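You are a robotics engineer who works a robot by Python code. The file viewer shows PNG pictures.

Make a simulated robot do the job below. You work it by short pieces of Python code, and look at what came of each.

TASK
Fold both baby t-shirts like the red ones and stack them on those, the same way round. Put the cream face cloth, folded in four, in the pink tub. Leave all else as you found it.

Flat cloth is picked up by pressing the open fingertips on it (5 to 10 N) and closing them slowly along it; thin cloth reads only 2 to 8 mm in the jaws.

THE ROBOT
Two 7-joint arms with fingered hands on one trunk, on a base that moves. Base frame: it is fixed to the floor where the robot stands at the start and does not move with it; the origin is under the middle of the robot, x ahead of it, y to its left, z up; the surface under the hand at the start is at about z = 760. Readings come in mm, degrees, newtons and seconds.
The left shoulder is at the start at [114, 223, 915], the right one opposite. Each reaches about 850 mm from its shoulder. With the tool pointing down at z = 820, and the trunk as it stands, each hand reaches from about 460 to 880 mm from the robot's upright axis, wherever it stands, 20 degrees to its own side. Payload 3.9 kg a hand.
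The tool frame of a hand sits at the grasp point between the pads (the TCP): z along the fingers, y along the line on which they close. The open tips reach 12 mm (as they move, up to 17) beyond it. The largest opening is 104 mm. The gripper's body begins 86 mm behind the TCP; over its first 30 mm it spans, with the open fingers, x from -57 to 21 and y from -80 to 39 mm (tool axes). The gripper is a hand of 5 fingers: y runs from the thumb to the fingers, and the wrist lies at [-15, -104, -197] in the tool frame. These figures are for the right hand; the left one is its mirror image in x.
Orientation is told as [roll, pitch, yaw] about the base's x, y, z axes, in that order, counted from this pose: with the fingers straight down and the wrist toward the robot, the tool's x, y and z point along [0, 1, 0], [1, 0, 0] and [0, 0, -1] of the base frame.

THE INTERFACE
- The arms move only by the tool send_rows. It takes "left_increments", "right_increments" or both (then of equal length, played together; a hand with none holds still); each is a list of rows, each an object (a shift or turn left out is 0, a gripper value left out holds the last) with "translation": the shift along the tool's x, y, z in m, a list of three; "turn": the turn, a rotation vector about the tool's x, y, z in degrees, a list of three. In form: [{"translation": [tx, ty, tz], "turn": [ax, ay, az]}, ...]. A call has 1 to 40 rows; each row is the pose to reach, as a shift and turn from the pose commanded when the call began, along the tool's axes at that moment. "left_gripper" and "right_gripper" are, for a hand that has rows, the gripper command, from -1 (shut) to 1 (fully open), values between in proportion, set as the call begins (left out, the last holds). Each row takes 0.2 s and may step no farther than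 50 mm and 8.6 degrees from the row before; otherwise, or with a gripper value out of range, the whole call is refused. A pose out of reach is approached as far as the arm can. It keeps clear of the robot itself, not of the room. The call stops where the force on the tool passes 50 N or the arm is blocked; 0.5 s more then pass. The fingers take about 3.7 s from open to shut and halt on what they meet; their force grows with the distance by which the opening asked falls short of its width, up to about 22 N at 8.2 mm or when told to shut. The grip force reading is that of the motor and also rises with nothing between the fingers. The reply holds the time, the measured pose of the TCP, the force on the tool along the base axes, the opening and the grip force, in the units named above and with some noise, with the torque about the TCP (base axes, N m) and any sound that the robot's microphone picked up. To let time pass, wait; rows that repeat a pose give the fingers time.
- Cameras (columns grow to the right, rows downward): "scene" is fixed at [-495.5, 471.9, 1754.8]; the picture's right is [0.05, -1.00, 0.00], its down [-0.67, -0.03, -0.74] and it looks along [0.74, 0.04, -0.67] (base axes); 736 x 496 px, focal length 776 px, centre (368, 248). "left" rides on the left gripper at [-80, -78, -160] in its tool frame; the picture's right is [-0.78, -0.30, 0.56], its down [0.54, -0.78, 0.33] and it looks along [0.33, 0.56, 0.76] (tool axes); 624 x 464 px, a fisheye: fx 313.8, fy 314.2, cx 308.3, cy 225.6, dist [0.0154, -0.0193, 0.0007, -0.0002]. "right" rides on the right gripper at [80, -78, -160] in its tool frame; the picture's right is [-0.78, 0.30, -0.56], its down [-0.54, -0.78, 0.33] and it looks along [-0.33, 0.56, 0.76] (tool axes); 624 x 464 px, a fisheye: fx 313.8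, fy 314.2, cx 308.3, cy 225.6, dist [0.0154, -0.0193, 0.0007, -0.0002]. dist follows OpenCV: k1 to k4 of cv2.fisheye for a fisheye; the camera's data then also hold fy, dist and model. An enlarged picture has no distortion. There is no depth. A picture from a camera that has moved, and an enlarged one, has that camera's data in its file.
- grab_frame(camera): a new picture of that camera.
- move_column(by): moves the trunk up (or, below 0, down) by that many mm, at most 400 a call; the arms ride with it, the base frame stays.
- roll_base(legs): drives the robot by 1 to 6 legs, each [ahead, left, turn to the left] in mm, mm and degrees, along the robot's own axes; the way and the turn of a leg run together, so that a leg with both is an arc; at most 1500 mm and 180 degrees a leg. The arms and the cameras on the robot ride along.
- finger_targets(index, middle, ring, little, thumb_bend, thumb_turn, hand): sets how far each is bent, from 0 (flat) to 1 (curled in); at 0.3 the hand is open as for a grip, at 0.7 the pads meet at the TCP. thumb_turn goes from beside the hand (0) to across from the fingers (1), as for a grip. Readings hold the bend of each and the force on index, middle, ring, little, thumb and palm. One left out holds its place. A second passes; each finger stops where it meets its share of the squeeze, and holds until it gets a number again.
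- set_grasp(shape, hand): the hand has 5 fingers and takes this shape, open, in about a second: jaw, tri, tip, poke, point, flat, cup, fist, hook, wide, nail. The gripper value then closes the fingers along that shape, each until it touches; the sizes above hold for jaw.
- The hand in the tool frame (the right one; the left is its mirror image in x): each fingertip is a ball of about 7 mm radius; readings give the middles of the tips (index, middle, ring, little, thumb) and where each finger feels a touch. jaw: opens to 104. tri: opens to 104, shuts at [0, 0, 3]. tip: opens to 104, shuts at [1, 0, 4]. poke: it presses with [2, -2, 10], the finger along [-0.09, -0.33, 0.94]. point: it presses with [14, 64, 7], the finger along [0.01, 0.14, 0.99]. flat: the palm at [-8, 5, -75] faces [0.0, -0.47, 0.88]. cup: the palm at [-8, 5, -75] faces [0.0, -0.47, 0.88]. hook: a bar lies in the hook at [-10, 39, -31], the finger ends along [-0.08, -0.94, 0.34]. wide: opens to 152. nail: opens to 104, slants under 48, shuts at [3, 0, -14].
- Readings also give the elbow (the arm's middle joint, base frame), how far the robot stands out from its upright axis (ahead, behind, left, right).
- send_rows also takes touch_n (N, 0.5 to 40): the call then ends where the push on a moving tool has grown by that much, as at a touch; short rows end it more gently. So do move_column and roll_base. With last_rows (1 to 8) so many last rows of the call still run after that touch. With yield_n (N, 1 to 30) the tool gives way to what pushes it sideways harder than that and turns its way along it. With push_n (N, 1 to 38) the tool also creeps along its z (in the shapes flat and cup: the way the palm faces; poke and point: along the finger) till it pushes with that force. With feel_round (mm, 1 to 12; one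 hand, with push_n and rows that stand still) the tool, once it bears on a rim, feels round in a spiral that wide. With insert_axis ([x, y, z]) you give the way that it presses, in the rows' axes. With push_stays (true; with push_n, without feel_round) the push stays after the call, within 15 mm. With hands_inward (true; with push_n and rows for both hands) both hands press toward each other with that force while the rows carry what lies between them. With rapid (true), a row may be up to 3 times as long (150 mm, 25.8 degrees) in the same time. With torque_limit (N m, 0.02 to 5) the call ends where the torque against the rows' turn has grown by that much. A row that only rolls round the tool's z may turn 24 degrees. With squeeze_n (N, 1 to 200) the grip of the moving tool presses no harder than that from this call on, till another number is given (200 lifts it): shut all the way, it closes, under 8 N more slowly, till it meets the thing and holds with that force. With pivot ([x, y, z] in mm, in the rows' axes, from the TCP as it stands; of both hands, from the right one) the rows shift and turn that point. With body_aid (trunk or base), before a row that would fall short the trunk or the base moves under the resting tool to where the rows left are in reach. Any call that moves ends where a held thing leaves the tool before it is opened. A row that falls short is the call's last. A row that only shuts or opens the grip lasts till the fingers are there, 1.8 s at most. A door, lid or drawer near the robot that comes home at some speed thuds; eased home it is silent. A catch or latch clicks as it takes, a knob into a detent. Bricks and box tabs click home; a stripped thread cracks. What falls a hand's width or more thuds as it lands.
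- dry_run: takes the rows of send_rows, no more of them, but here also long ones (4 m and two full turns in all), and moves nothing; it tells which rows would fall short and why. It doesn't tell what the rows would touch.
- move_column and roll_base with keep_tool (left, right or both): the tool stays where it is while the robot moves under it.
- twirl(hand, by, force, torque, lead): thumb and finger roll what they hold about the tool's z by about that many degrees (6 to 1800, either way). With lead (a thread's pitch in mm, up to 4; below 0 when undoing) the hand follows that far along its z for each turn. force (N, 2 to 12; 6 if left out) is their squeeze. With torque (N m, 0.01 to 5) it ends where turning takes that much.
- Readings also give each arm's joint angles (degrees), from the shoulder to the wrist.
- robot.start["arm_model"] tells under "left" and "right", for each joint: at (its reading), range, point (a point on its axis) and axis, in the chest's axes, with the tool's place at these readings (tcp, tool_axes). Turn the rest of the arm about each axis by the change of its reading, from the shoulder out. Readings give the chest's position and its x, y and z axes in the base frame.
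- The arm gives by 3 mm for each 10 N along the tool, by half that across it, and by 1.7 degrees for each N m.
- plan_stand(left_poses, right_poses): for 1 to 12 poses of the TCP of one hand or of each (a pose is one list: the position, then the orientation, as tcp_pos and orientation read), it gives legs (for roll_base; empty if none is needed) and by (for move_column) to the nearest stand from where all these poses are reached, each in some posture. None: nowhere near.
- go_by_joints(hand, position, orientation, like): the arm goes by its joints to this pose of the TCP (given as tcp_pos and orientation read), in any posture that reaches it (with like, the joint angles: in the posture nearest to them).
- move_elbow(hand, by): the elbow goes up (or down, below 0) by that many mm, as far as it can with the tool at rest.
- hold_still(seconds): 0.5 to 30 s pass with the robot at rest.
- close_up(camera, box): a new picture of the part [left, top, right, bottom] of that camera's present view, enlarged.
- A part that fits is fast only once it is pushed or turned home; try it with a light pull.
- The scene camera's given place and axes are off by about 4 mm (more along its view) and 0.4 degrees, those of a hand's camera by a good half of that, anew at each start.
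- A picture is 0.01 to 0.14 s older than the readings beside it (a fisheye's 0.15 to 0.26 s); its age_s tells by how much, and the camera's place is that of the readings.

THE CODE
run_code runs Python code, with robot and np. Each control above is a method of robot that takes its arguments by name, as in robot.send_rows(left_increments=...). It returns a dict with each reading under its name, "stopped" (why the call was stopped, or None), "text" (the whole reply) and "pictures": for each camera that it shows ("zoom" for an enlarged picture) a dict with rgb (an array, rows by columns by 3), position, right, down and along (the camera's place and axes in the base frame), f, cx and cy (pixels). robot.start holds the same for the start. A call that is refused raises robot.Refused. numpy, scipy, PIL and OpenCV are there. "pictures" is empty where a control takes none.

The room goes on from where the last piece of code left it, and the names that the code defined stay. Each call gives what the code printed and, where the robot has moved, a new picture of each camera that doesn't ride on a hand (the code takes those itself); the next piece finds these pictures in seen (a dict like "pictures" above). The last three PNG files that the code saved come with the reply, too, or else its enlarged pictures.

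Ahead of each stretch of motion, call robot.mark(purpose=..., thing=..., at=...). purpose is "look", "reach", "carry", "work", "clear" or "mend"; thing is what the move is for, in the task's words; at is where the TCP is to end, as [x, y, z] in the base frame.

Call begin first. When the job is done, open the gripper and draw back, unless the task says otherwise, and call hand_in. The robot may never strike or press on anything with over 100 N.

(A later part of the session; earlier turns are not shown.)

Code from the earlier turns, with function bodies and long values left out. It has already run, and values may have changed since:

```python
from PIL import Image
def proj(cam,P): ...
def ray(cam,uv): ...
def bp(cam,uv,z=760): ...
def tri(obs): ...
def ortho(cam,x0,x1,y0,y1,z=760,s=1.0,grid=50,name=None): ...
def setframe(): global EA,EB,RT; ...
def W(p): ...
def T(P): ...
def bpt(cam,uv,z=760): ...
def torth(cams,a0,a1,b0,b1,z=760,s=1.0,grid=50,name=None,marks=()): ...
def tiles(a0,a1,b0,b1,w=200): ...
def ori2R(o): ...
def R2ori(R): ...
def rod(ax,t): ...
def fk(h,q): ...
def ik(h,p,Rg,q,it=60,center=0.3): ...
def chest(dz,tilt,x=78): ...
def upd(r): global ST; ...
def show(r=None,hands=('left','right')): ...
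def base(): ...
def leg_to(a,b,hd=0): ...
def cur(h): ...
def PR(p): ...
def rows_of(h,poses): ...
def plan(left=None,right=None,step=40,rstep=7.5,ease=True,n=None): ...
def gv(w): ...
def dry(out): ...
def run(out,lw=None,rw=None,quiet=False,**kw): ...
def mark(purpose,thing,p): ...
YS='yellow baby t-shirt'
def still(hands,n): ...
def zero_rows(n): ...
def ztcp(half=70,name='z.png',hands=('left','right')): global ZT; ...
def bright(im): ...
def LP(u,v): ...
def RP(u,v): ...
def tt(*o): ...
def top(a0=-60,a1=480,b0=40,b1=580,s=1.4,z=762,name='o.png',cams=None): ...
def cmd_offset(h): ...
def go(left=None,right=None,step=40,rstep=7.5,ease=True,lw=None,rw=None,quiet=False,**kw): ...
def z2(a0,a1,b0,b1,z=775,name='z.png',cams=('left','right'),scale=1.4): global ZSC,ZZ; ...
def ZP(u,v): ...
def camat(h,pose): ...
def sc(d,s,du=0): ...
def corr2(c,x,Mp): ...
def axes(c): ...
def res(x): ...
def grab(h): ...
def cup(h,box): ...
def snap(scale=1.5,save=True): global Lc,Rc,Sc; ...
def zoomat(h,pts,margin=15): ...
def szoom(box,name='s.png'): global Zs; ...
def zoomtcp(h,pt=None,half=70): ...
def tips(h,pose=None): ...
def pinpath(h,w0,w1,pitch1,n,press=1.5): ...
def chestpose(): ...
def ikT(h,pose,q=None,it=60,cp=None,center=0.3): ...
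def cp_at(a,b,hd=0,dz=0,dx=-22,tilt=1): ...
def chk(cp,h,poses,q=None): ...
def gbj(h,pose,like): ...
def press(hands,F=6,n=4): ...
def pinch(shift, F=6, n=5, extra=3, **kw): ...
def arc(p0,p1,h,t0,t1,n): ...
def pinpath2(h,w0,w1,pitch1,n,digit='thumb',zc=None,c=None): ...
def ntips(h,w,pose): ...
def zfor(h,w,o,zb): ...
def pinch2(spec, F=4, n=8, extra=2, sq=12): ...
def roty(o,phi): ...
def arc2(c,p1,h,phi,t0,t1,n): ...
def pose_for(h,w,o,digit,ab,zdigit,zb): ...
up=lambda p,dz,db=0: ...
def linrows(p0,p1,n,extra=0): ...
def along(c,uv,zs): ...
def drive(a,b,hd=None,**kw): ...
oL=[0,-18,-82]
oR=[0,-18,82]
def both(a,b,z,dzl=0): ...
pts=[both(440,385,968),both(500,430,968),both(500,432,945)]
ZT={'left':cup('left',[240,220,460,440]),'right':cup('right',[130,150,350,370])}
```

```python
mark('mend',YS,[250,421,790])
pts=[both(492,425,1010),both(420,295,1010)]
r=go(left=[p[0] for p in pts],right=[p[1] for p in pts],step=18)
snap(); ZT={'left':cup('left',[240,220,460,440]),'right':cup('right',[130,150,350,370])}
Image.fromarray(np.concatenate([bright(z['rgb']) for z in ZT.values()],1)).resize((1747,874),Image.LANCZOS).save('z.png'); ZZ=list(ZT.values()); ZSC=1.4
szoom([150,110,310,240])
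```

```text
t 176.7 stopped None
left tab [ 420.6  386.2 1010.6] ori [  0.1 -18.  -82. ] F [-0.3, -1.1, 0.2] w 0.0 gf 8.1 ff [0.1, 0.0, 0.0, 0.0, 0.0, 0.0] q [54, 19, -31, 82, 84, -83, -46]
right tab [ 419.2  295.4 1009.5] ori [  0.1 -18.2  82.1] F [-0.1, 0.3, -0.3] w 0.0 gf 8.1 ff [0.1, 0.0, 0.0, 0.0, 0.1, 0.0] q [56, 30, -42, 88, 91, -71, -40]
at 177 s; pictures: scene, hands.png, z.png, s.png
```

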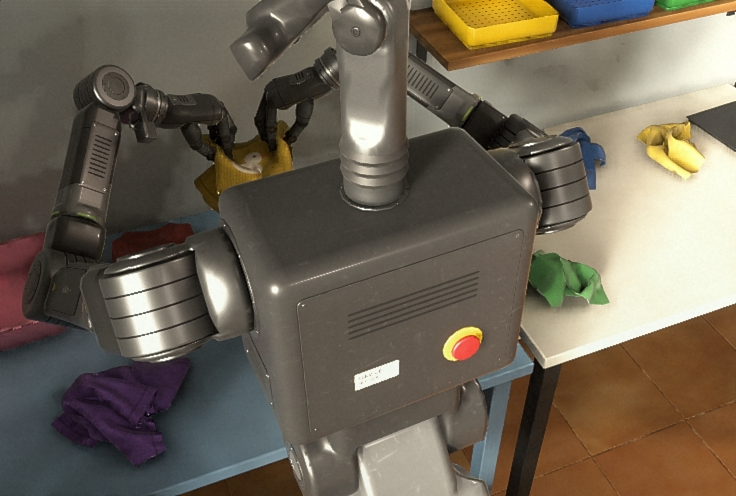

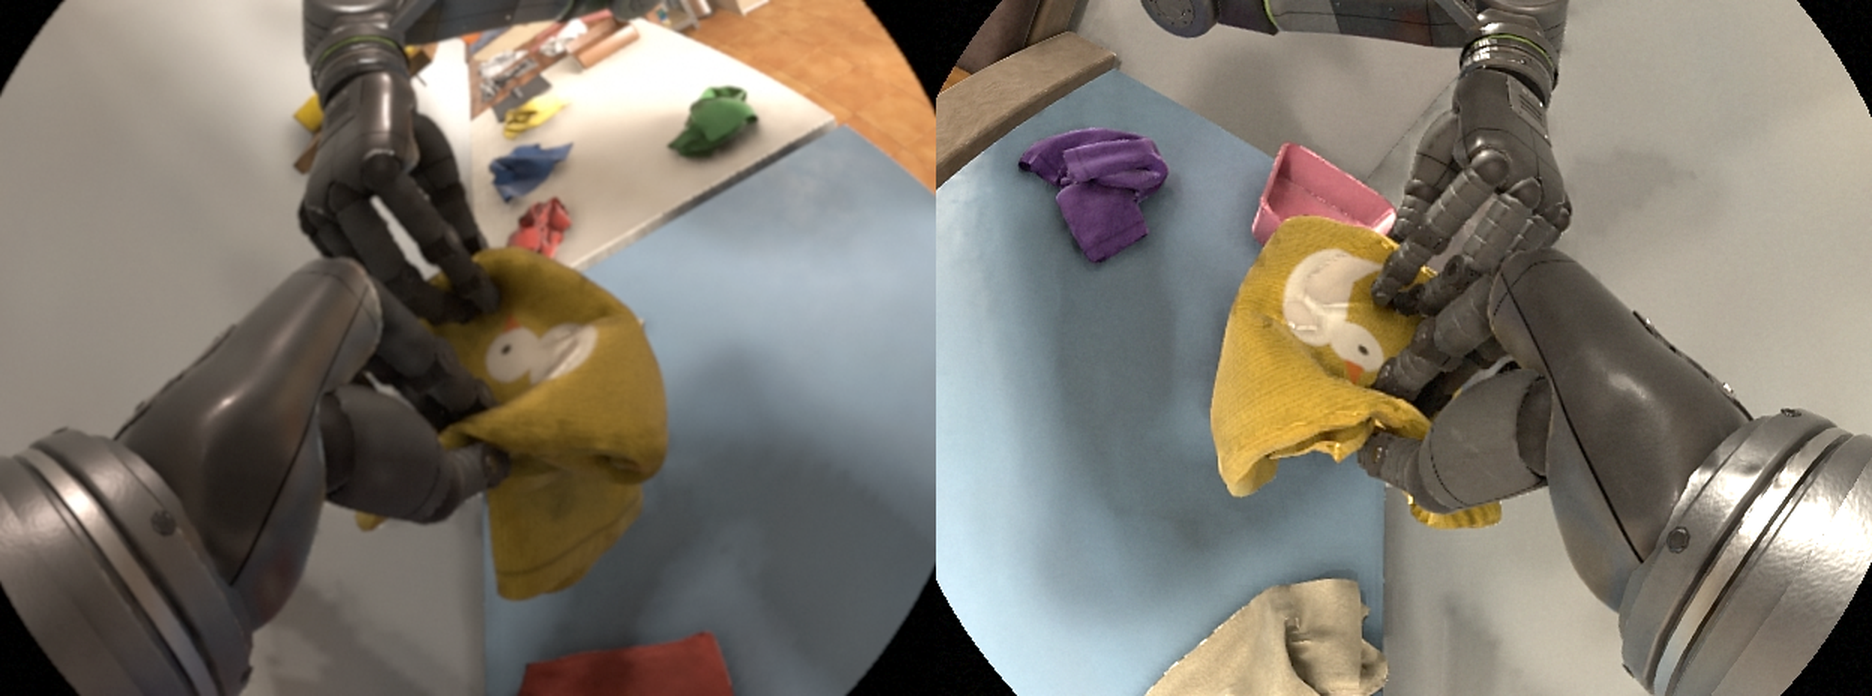

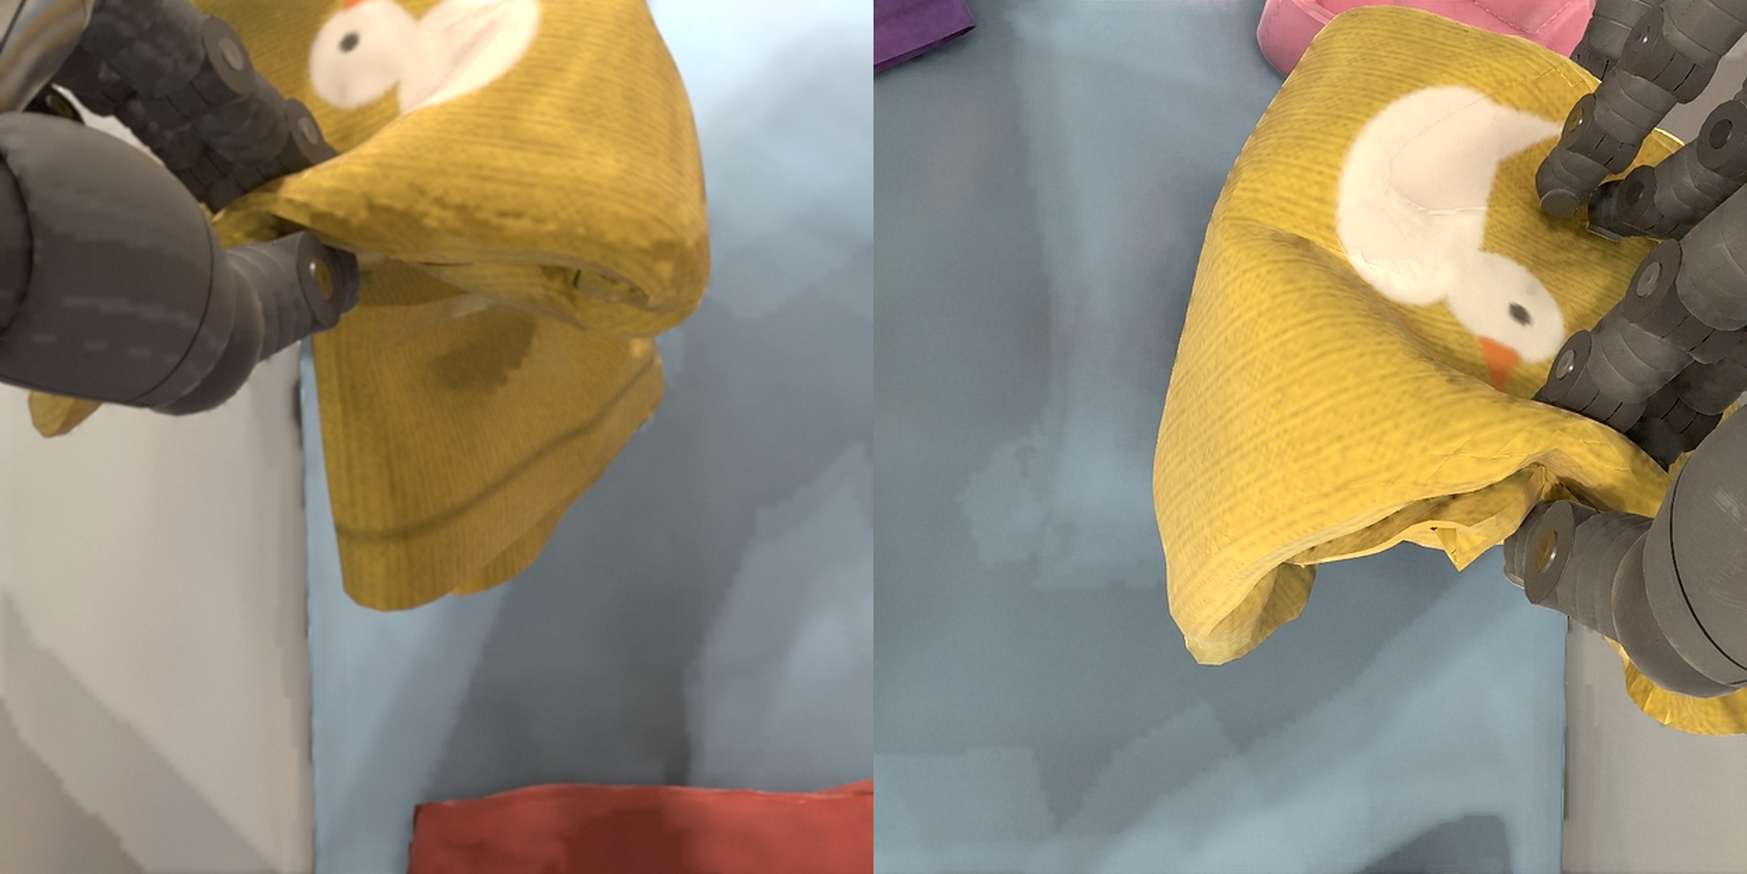

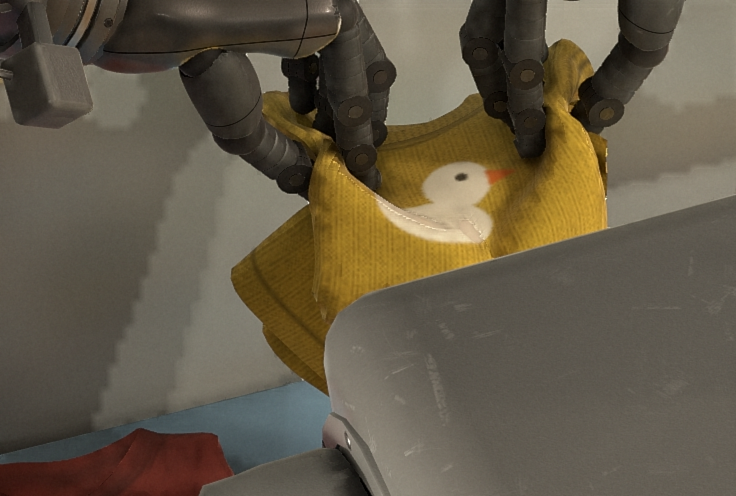

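```python
pts=[both(425,258,935),both(385,295,893),both(315,345,835),both(262,355,800),both(250,355,786)]
r=go(left=[p[0] for p in pts],right=[p[1] for p in pts],step=16)
snap(); ztcp(half=130)
```

```text
t 182.9 stopped None
left tab [247.7 446.3 787.9] ori [  0.1 -17.9 -82. ] F [0.6, -0.9, 2.3] w 0.0 gf 8.2 ff [0.0, 0.0, 0.1, 0.0, 0.1, 0.0] q [11, 35, -27, 103, 83, -65, -65]
right tab [249.7 356.5 786.9] ori [ -0.4 -18.2  81.8] F [0.4, 0.5, 1.3] w 0.0 gf 7.9 ff [0.1, 0.0, 0.0, 0.0, 0.0, 0.0] q [23, 31, -53, 105, 67, -45, -39]
at 183 s; pictures: scene, hands.png, z.png
```

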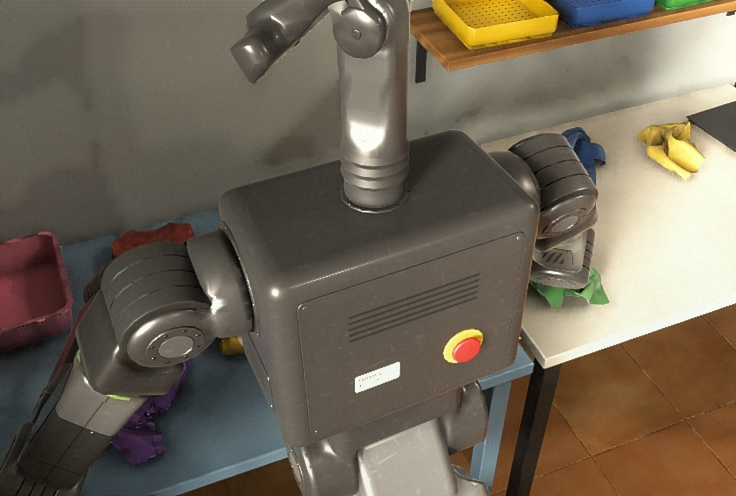

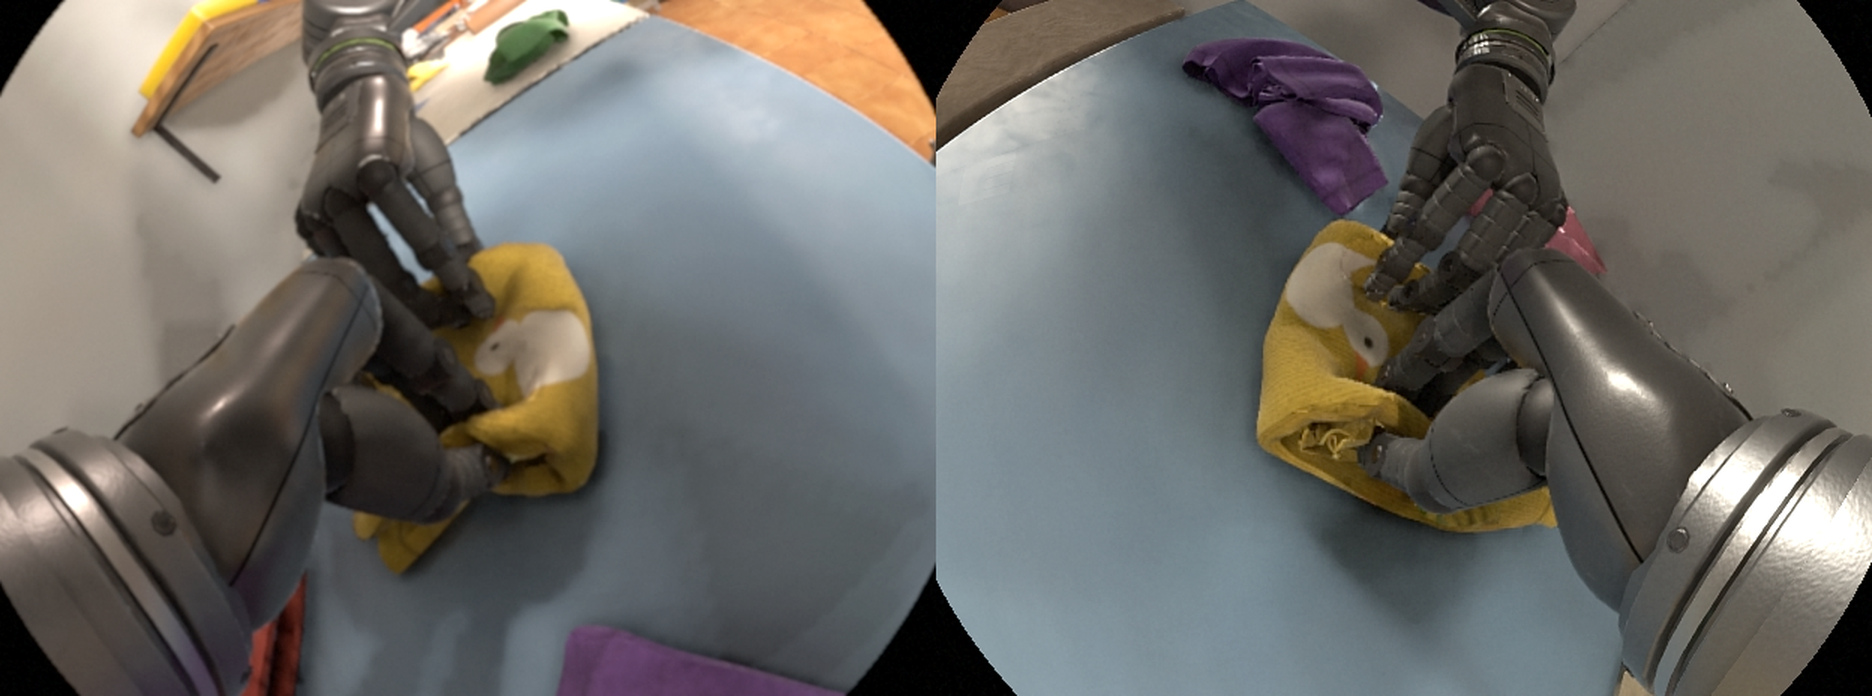

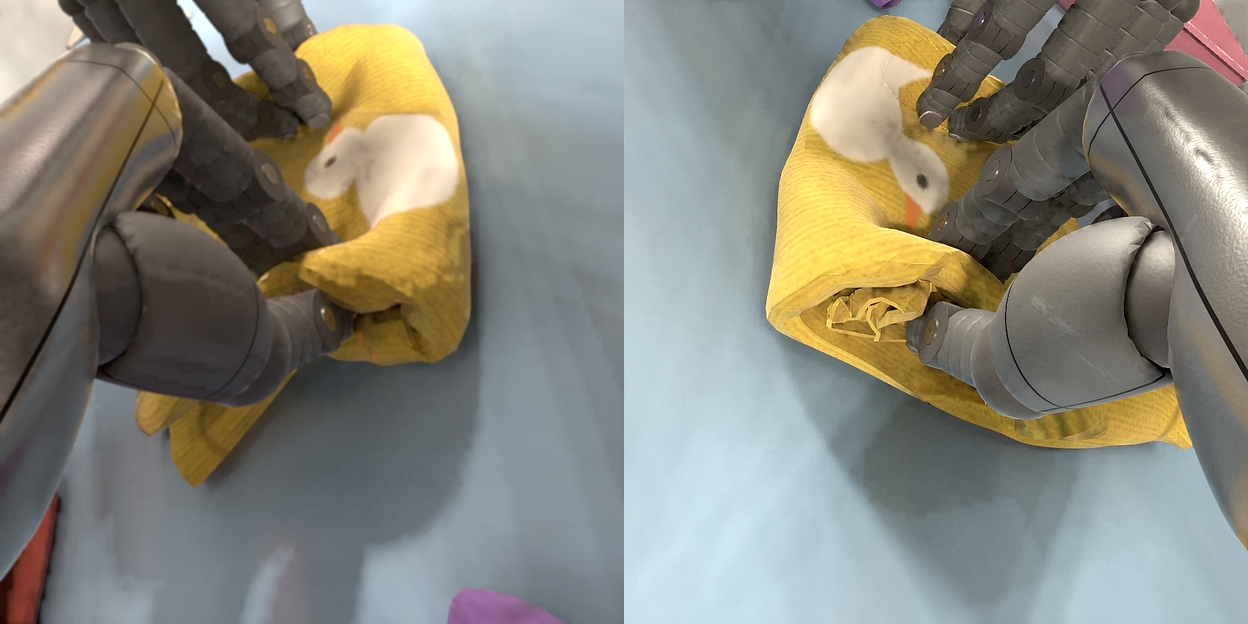

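```python
top(z=768,b0=250,b1=550,a0=150,a1=480,s=2.5)
```

```text
at 183 s; pictures: o.png
```

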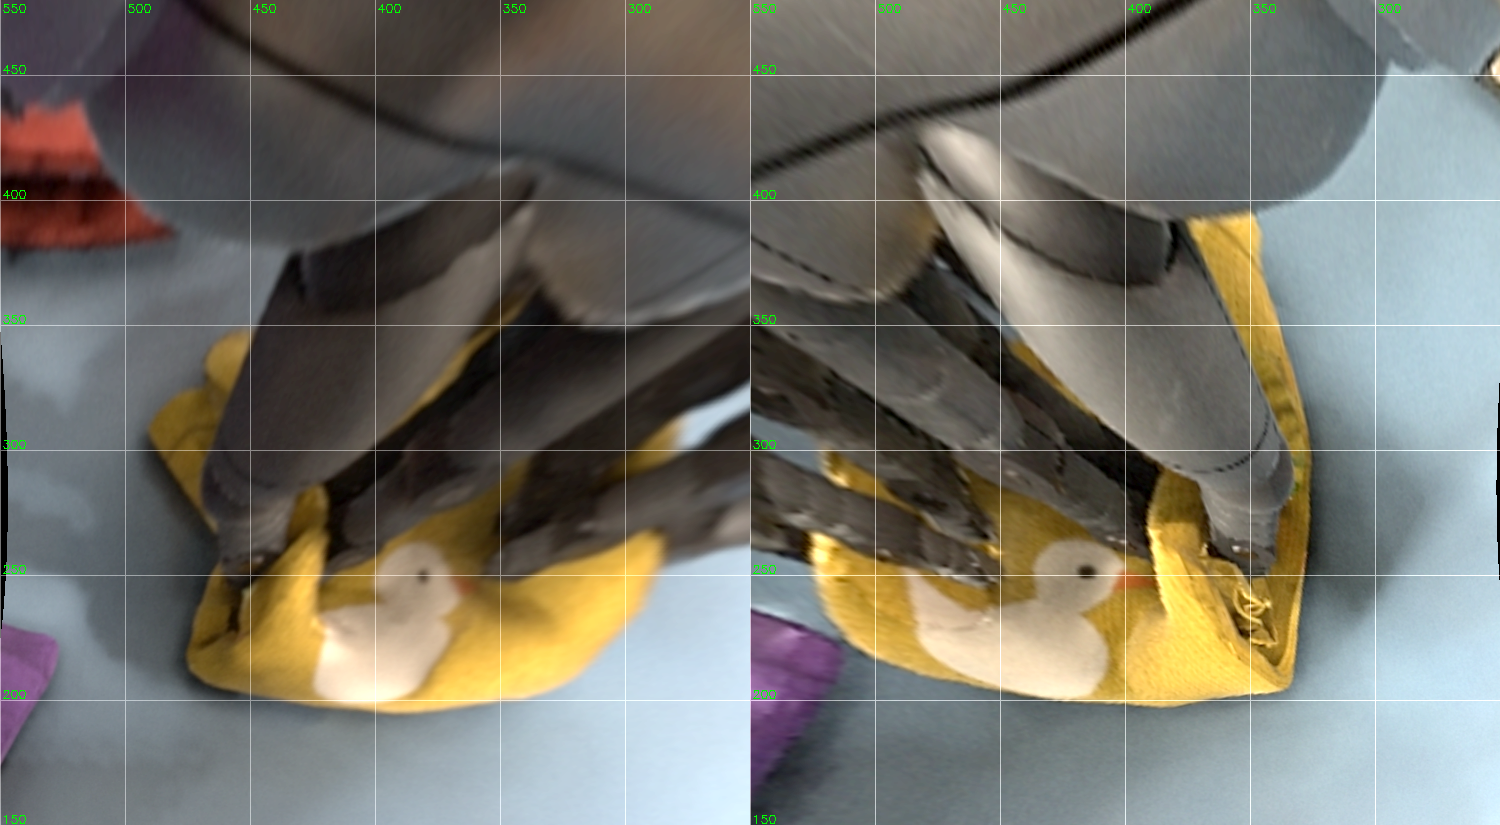

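```python
mark('mend',YS,[250,490,880])
r=go(left=[[250,463,795]],right=[[250,340,795]],step=5,lw=36,rw=36,ease=False)
r=go(left=[[250,492,808],[255,490,880,0,-5,-60]],right=[[250,311,808],[255,310,880,0,-5,60]],step=20)
snap(); top(z=775,b0=250,b1=550,a0=150,a1=480,s=2.5)
z2(180,430,320,500,z=775)
```

```text
t 185.0 stopped None
left tab [251.3 462.  793.7] ori [  0.  -17.8 -82. ] F [-0.4, -0.8, 0.2] w 37.1 gf 0.1 ff [0.0, 0.0, 0.0, 0.0, 0.0, 0.0] q [11, 36, -26, 102, 86, -66, -66]
right tab [250.7 340.  794. ] ori [ -0.4 -18.2  81.8] F [0.0, 0.1, -0.1] w 35.6 gf 0.0 ff [0.1, 0.0, 0.0, 0.1, 0.0, 0.0] q [23, 34, -52, 107, 69, -45, -40]
t 187.7 stopped None
left tab [255.3 491.1 879.6] ori [ -0.1  -5.2 -60.3] F [-0.2, -0.5, 0.1] w 37.1 gf 0.1 ff [0.0, 0.0, 0.0, 0.0, 0.0, 0.0] q [15, 44, -24, 124, 64, -71, -21]
right tab [255.4 310.1 879.2] ori [ 0.1 -4.9 60.1] F [0.2, 0.1, 0.0] w 35.6 gf 0.0 ff [0.0, 0.0, 0.1, 0.1, 0.0, 0.1] q [28, 33, -47, 126, 42, -72, 6]
at 188 s; pictures: scene, hands.png, o.png, z.png
```

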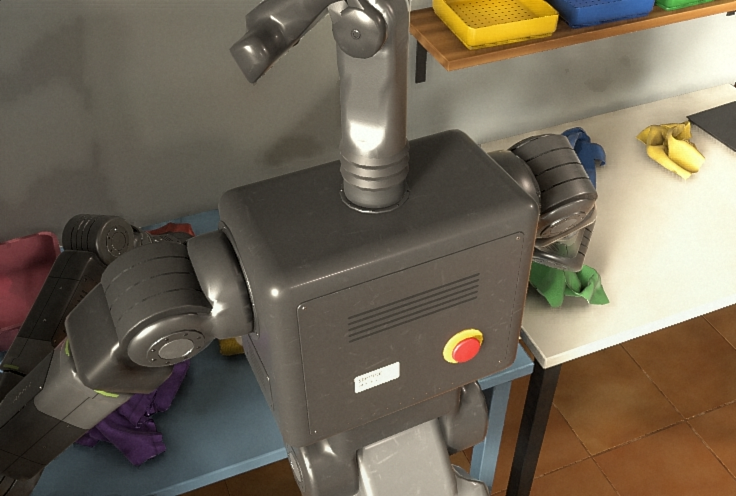

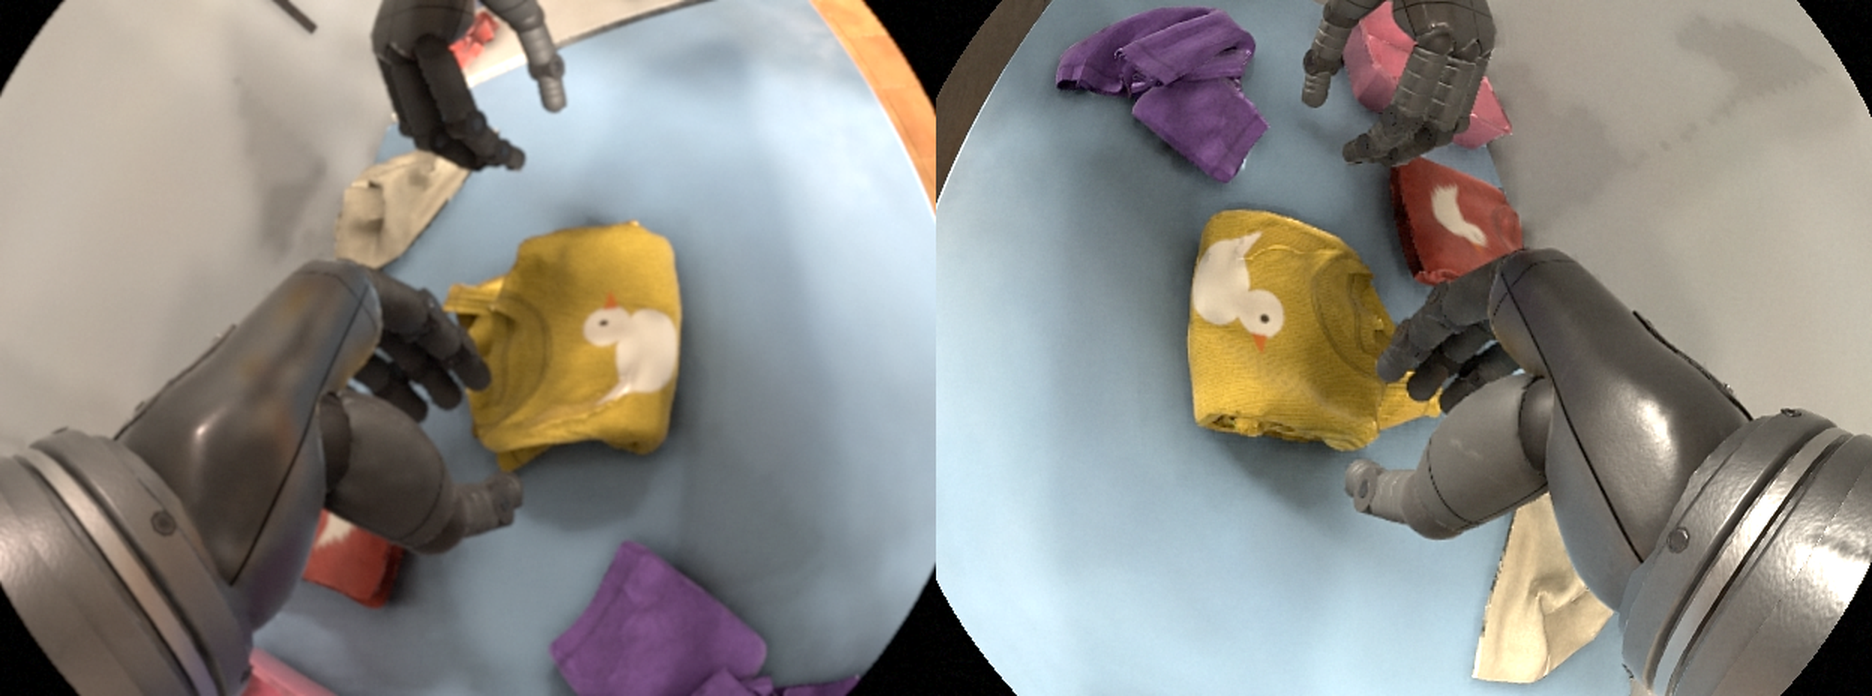

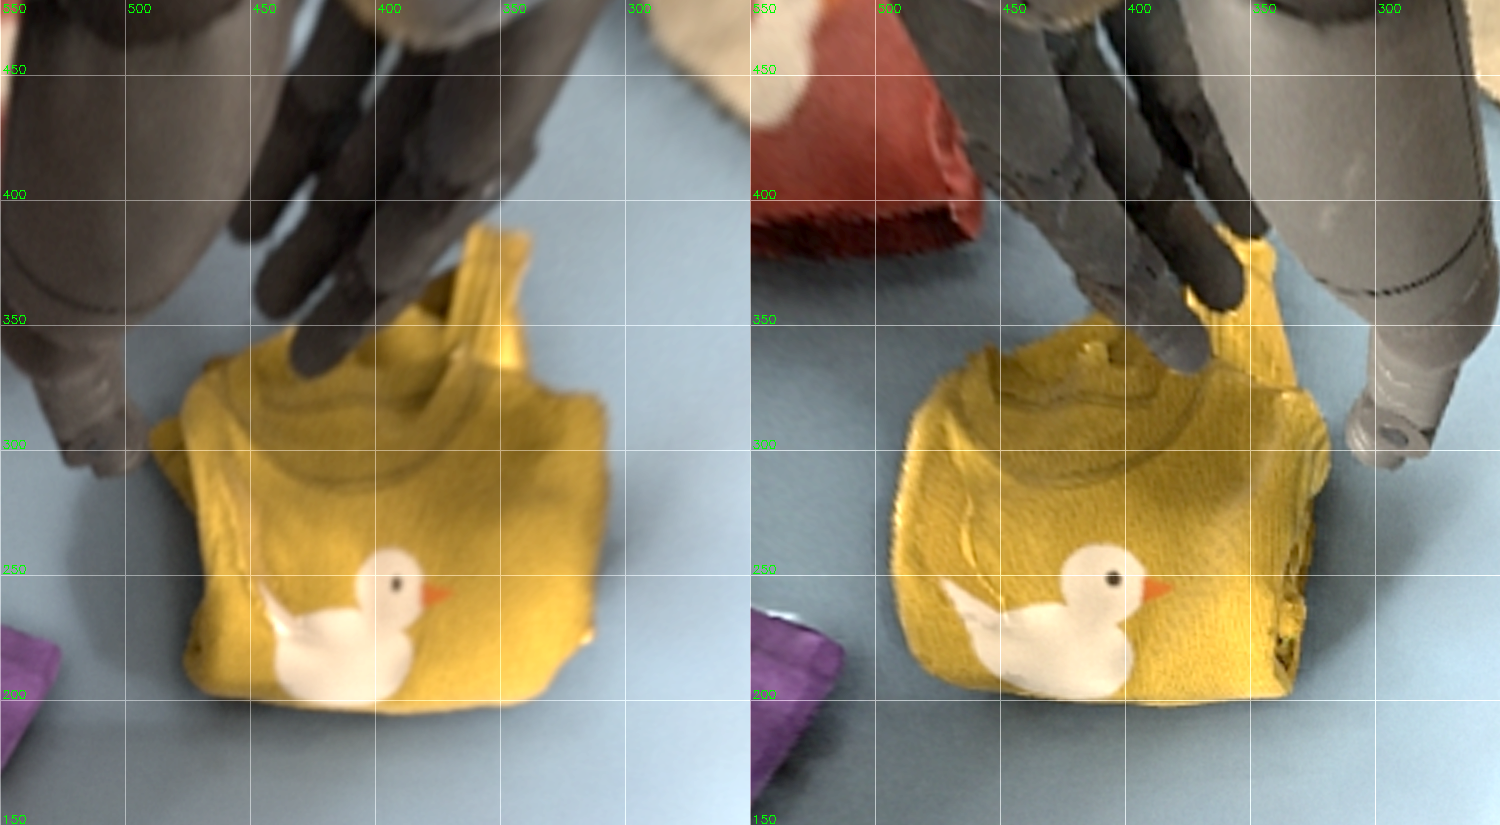

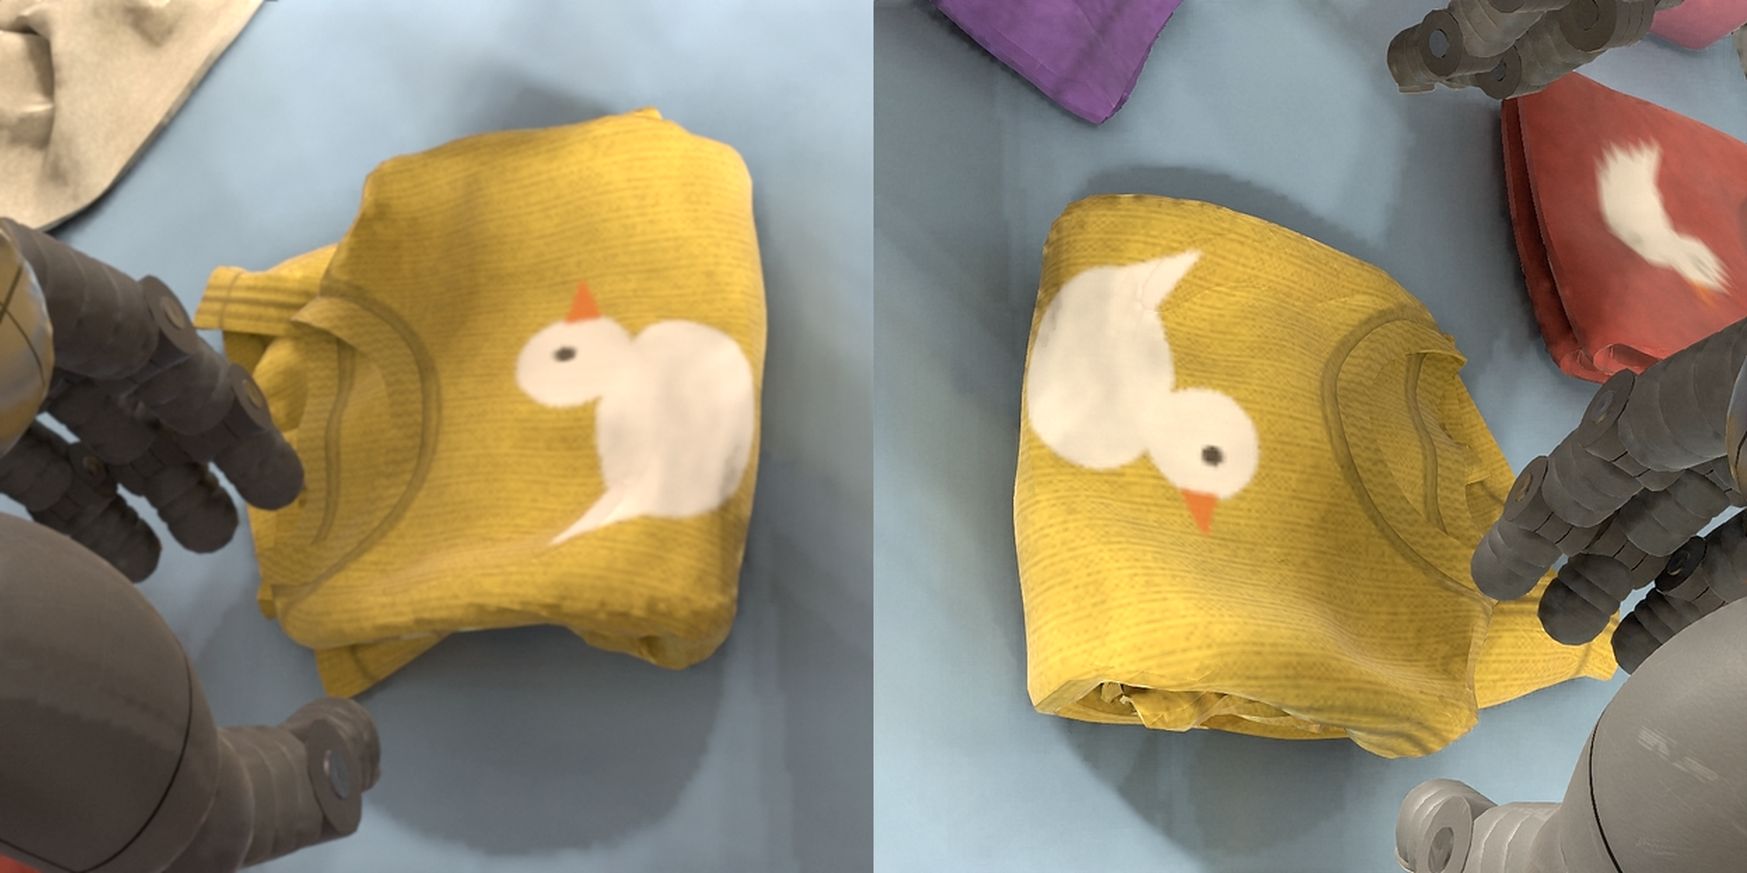

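```python
tt(ZP(378,165),ZP(1425,757)); tt(ZP(565,353),ZP(1212,456)); tt(ZP(293,320),ZP(1497,603)); tt(ZP(215,268),ZP(1612,679))
mark('mend',YS,[318,325,780])
drive(-205,303,0,keep_tool='both')
oR=[0,10,0]
g=pose_for('right',44,oR,'thumb',(290,326),'fingers',765); print(np.round(g,1),ntips('right',44,g).round(1))
r=go(left=[[270,520,890,0,-5,-60]],right=[up(g,35)],step=25,rw=44)
snap(); top(z=778,b0=250,b1=550,a0=150,a1=480,s=2.5)
```

```text
[307. 317. 781.] [5. 5.]
[243. 398. 786.] [1.5 1.5]
[343. 366. 772.] [1.3 1.3]
[382. 340. 775.] [0.8 0.8]
t 190.7 stopped None
left tab [262.2 488.8 879. ] ori [ -0.6  -5.  -60.4] F [-0.3, -0.5, -0.1] w 37.1 gf 0.1 ff [0.1, 0.1, 0.0, 0.0, 0.0, 0.0] q [29, 39, -25, 101, 71, -73, -32]
right tab [261.8 308.1 878.9] ori [-0.1 -4.6 59.8] F [0.2, -0.2, -0.1] w 35.6 gf 0.1 ff [0.1, 0.0, 0.0, 0.0, 0.0, 0.1] q [42, 21, -48, 99, 50, -68, -7]
base [-2.007e+02  2.995e+02  1.000e-01]
[319.6 326.  781.    0.   10.    0. ] [[347.4 332.  772. ]
 [347.4 315.  772. ]
 [349.1 298.5 775.5]
 [352.2 283.  787.4]
 [290.  326.  783.1]]
t 194.0 stopped None
left tab [268.7 519.4 891. ] ori [  0.1  -5.1 -60. ] F [-0.2, -0.6, 0.0] w 37.1 gf 0.1 ff [0.0, 0.1, 0.1, 0.1, 0.0, 0.1] q [29, 42, -22, 99, 74, -74, -35]
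right tab [318.3 325.5 816.9] ori [-0.   9.9 -0.1] F [0.0, -0.1, -0.3] w 42.5 gf 0.1 ff [0.0, 0.0, 0.0, 0.0, 0.0, 0.0] q [43, -1, -47, 75, 10, -86, 46]
at 194 s; pictures: scene, hands.png, o.png
```

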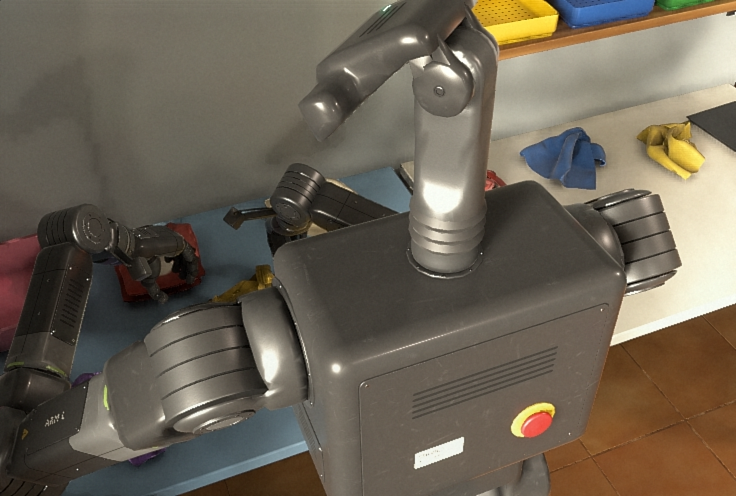

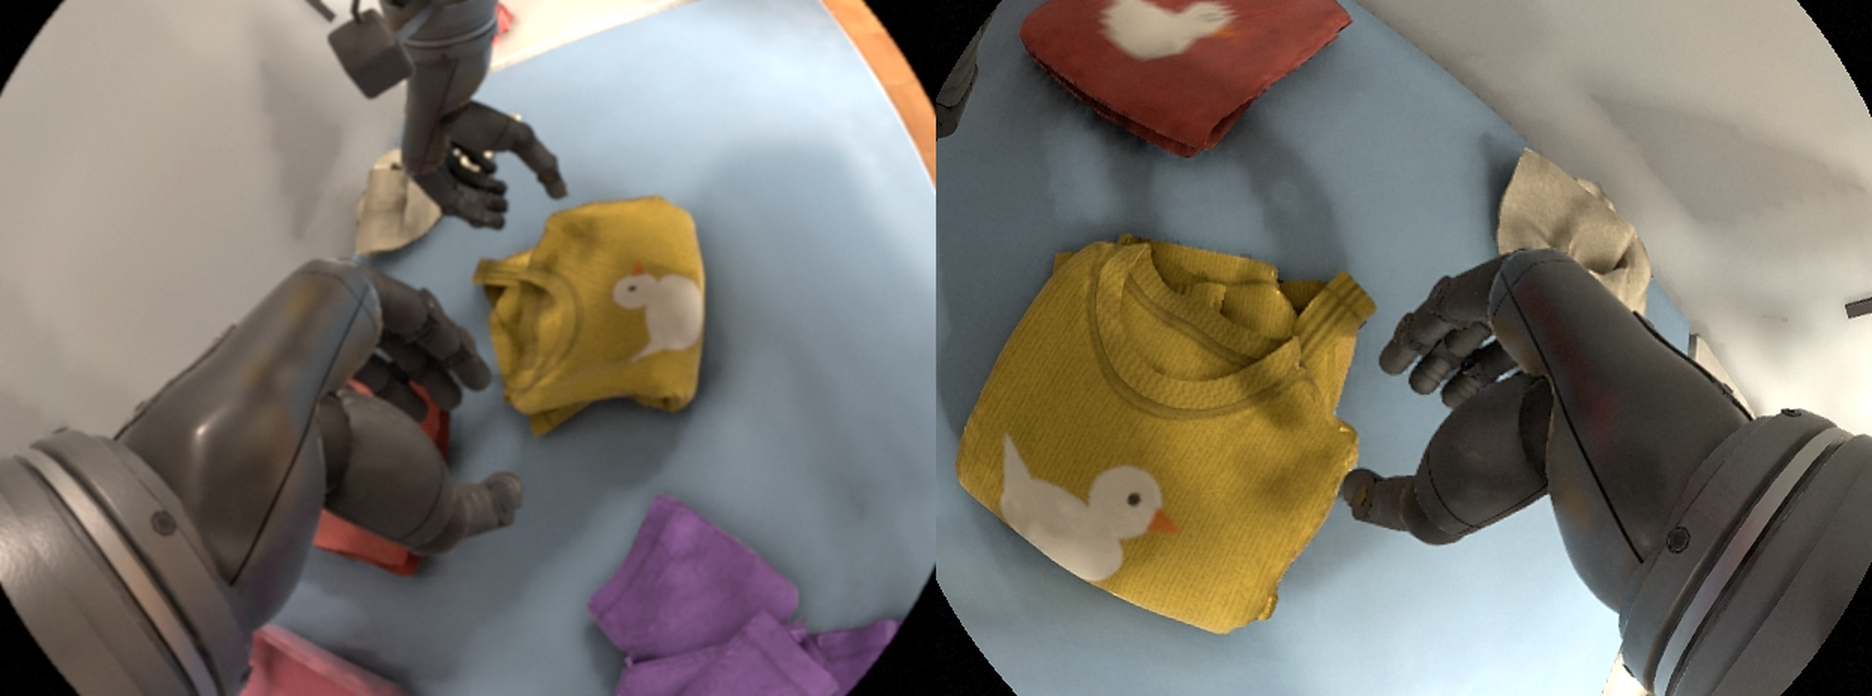

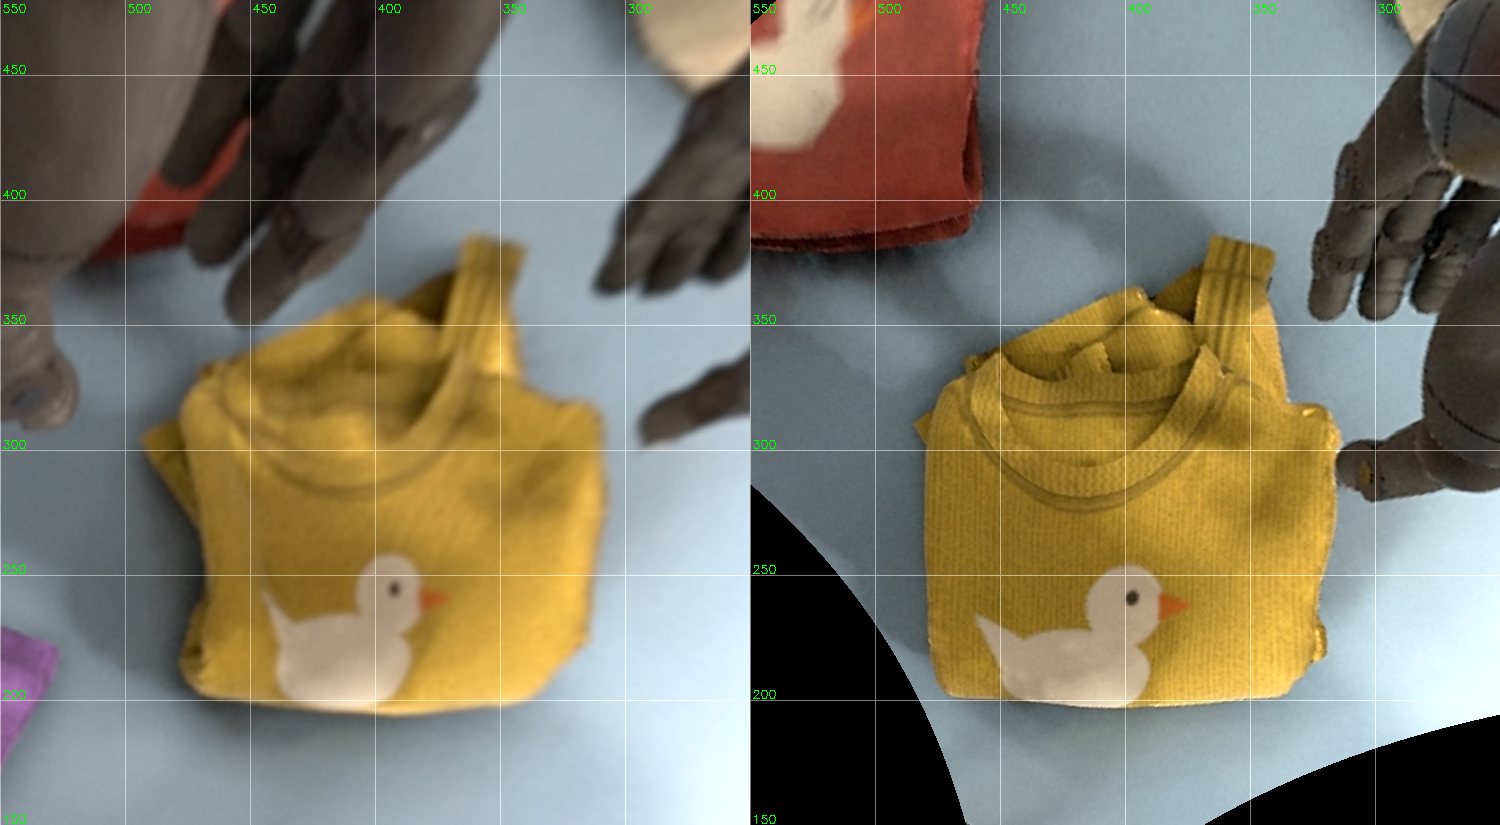

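```python
oR=[0,8,-8]
g=pose_for('right',44,oR,'thumb',(287,329),'fingers',764); e=pose_for('right',4,oR,'thumb',(287,329),'fingers',765)
r=go(right=[g],step=12)
r=run({'right':linrows(cur('right'),e,8,2)},rw=0,squeeze_n=10); print(tips('right'))
ztcp(half=90,hands=('right',))
```

```text
t 195.4 stopped None
right tab [316.6 324.5 779.1] ori [ 0.2  8.1 -8. ] F [0.3, 0.1, 0.2] w 42.5 gf 0.0 ff [0.1, 0.0, 0.1, 0.0, 0.0, 0.0] q [41, 0, -52, 72, 7, -82, 58]
t 197.6 stopped None
right tab [296.6 327.9 777.3] ori [ 0.2  8.1 -8. ] F [0.6, 0.2, 2.0] w 0.0 gf 9.5 ff [0.1, 0.0, 0.1, 0.0, 0.1, 0.0] q [39, 0, -53, 76, 5, -84, 59]
[[299.6 334.  772.5]
 [298.7 316.6 772. ]
 [292.1 300.9 777.2]
 [292.9 284.6 788.6]
 [284.5 329.  775. ]]
at 198 s; pictures: scene, z.png
```

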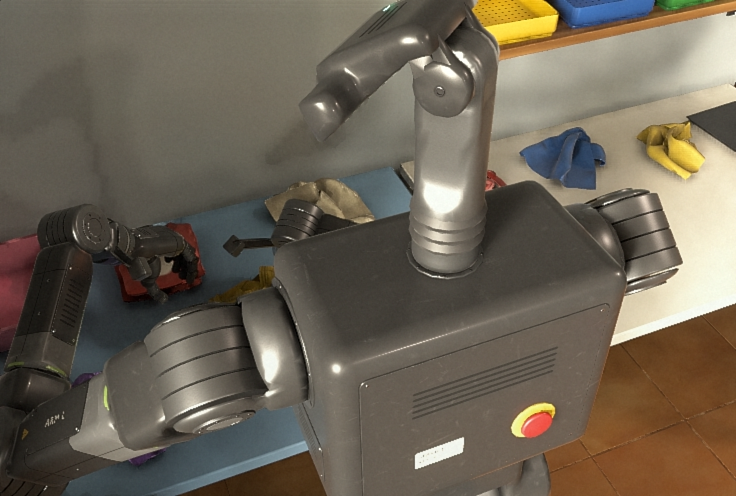

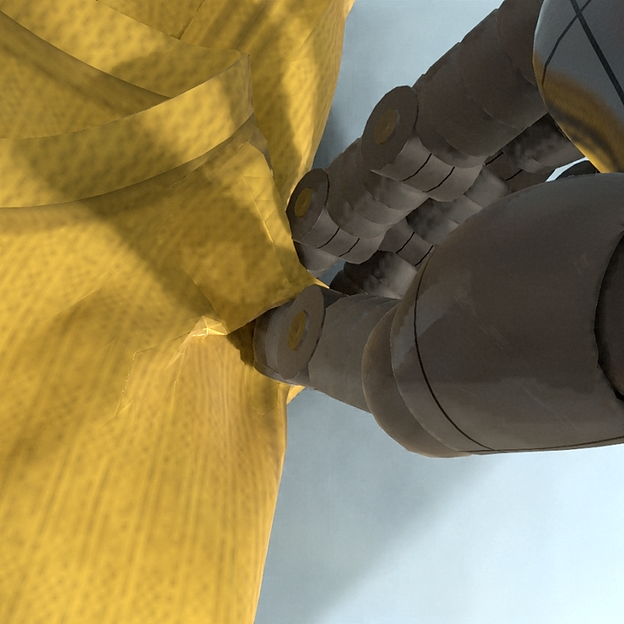

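```python
mark('mend',YS,[85,330,785])
H=(cur('right'),[88,332,786],105,-25)
r=go(right=arc2(*H,0,0.6,6),step=22)
snap()
```

```text
t 200.8 stopped None
right tab [159.4 331.4 882.4] ori [ 1.9 -6.8 -8. ] F [0.5, 0.1, -0.1] w 0.0 gf 9.6 ff [0.0, 0.0, 0.1, 0.0, 0.1, 0.1] q [31, 6, -66, 118, -13, -110, 70]
at 201 s; pictures: scene, hands.png
```

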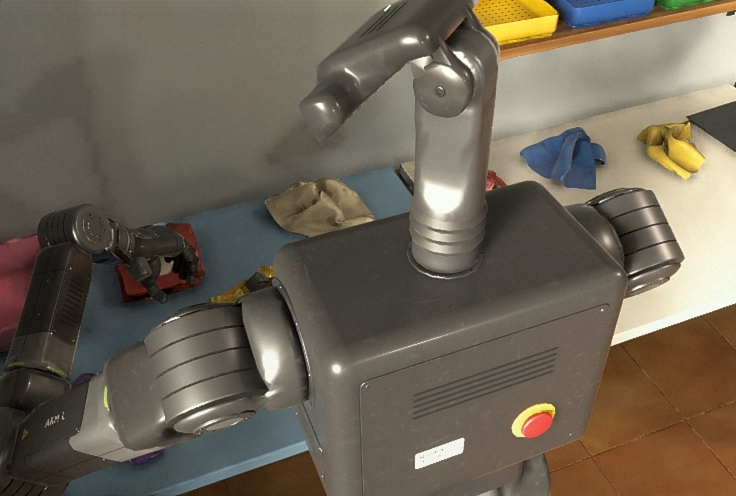

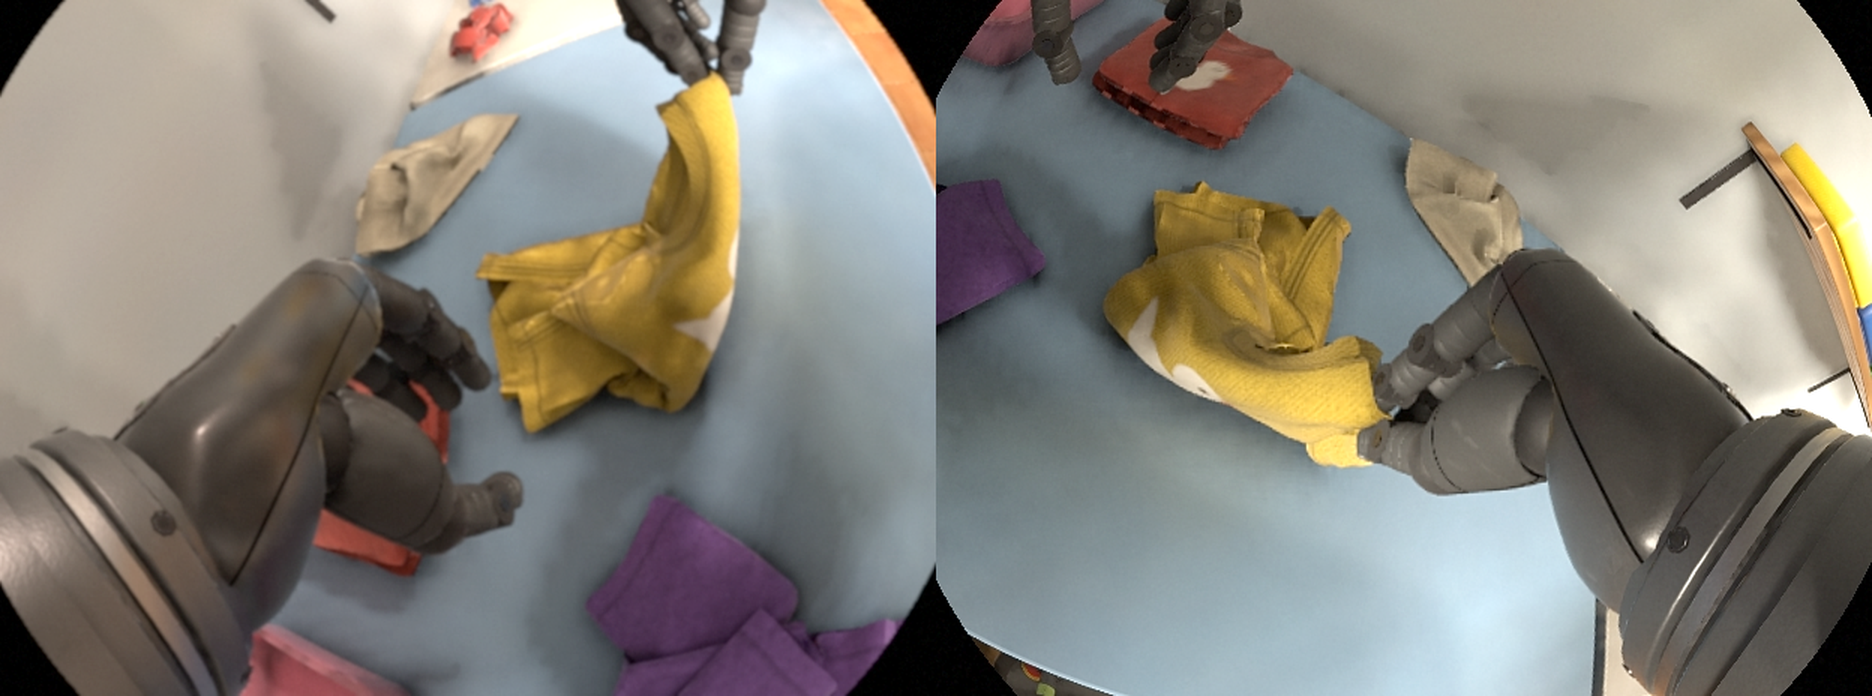

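```python
z2(170,390,320,500,z=790)
top(z=780,b0=250,b1=550,a0=130,a1=440,s=2.5)
tt(LP(553,310),RP(1259,240))
```

```text
[303. 403. 784.] [2.6 2.6]
at 201 s; pictures: z.png, o.png
```

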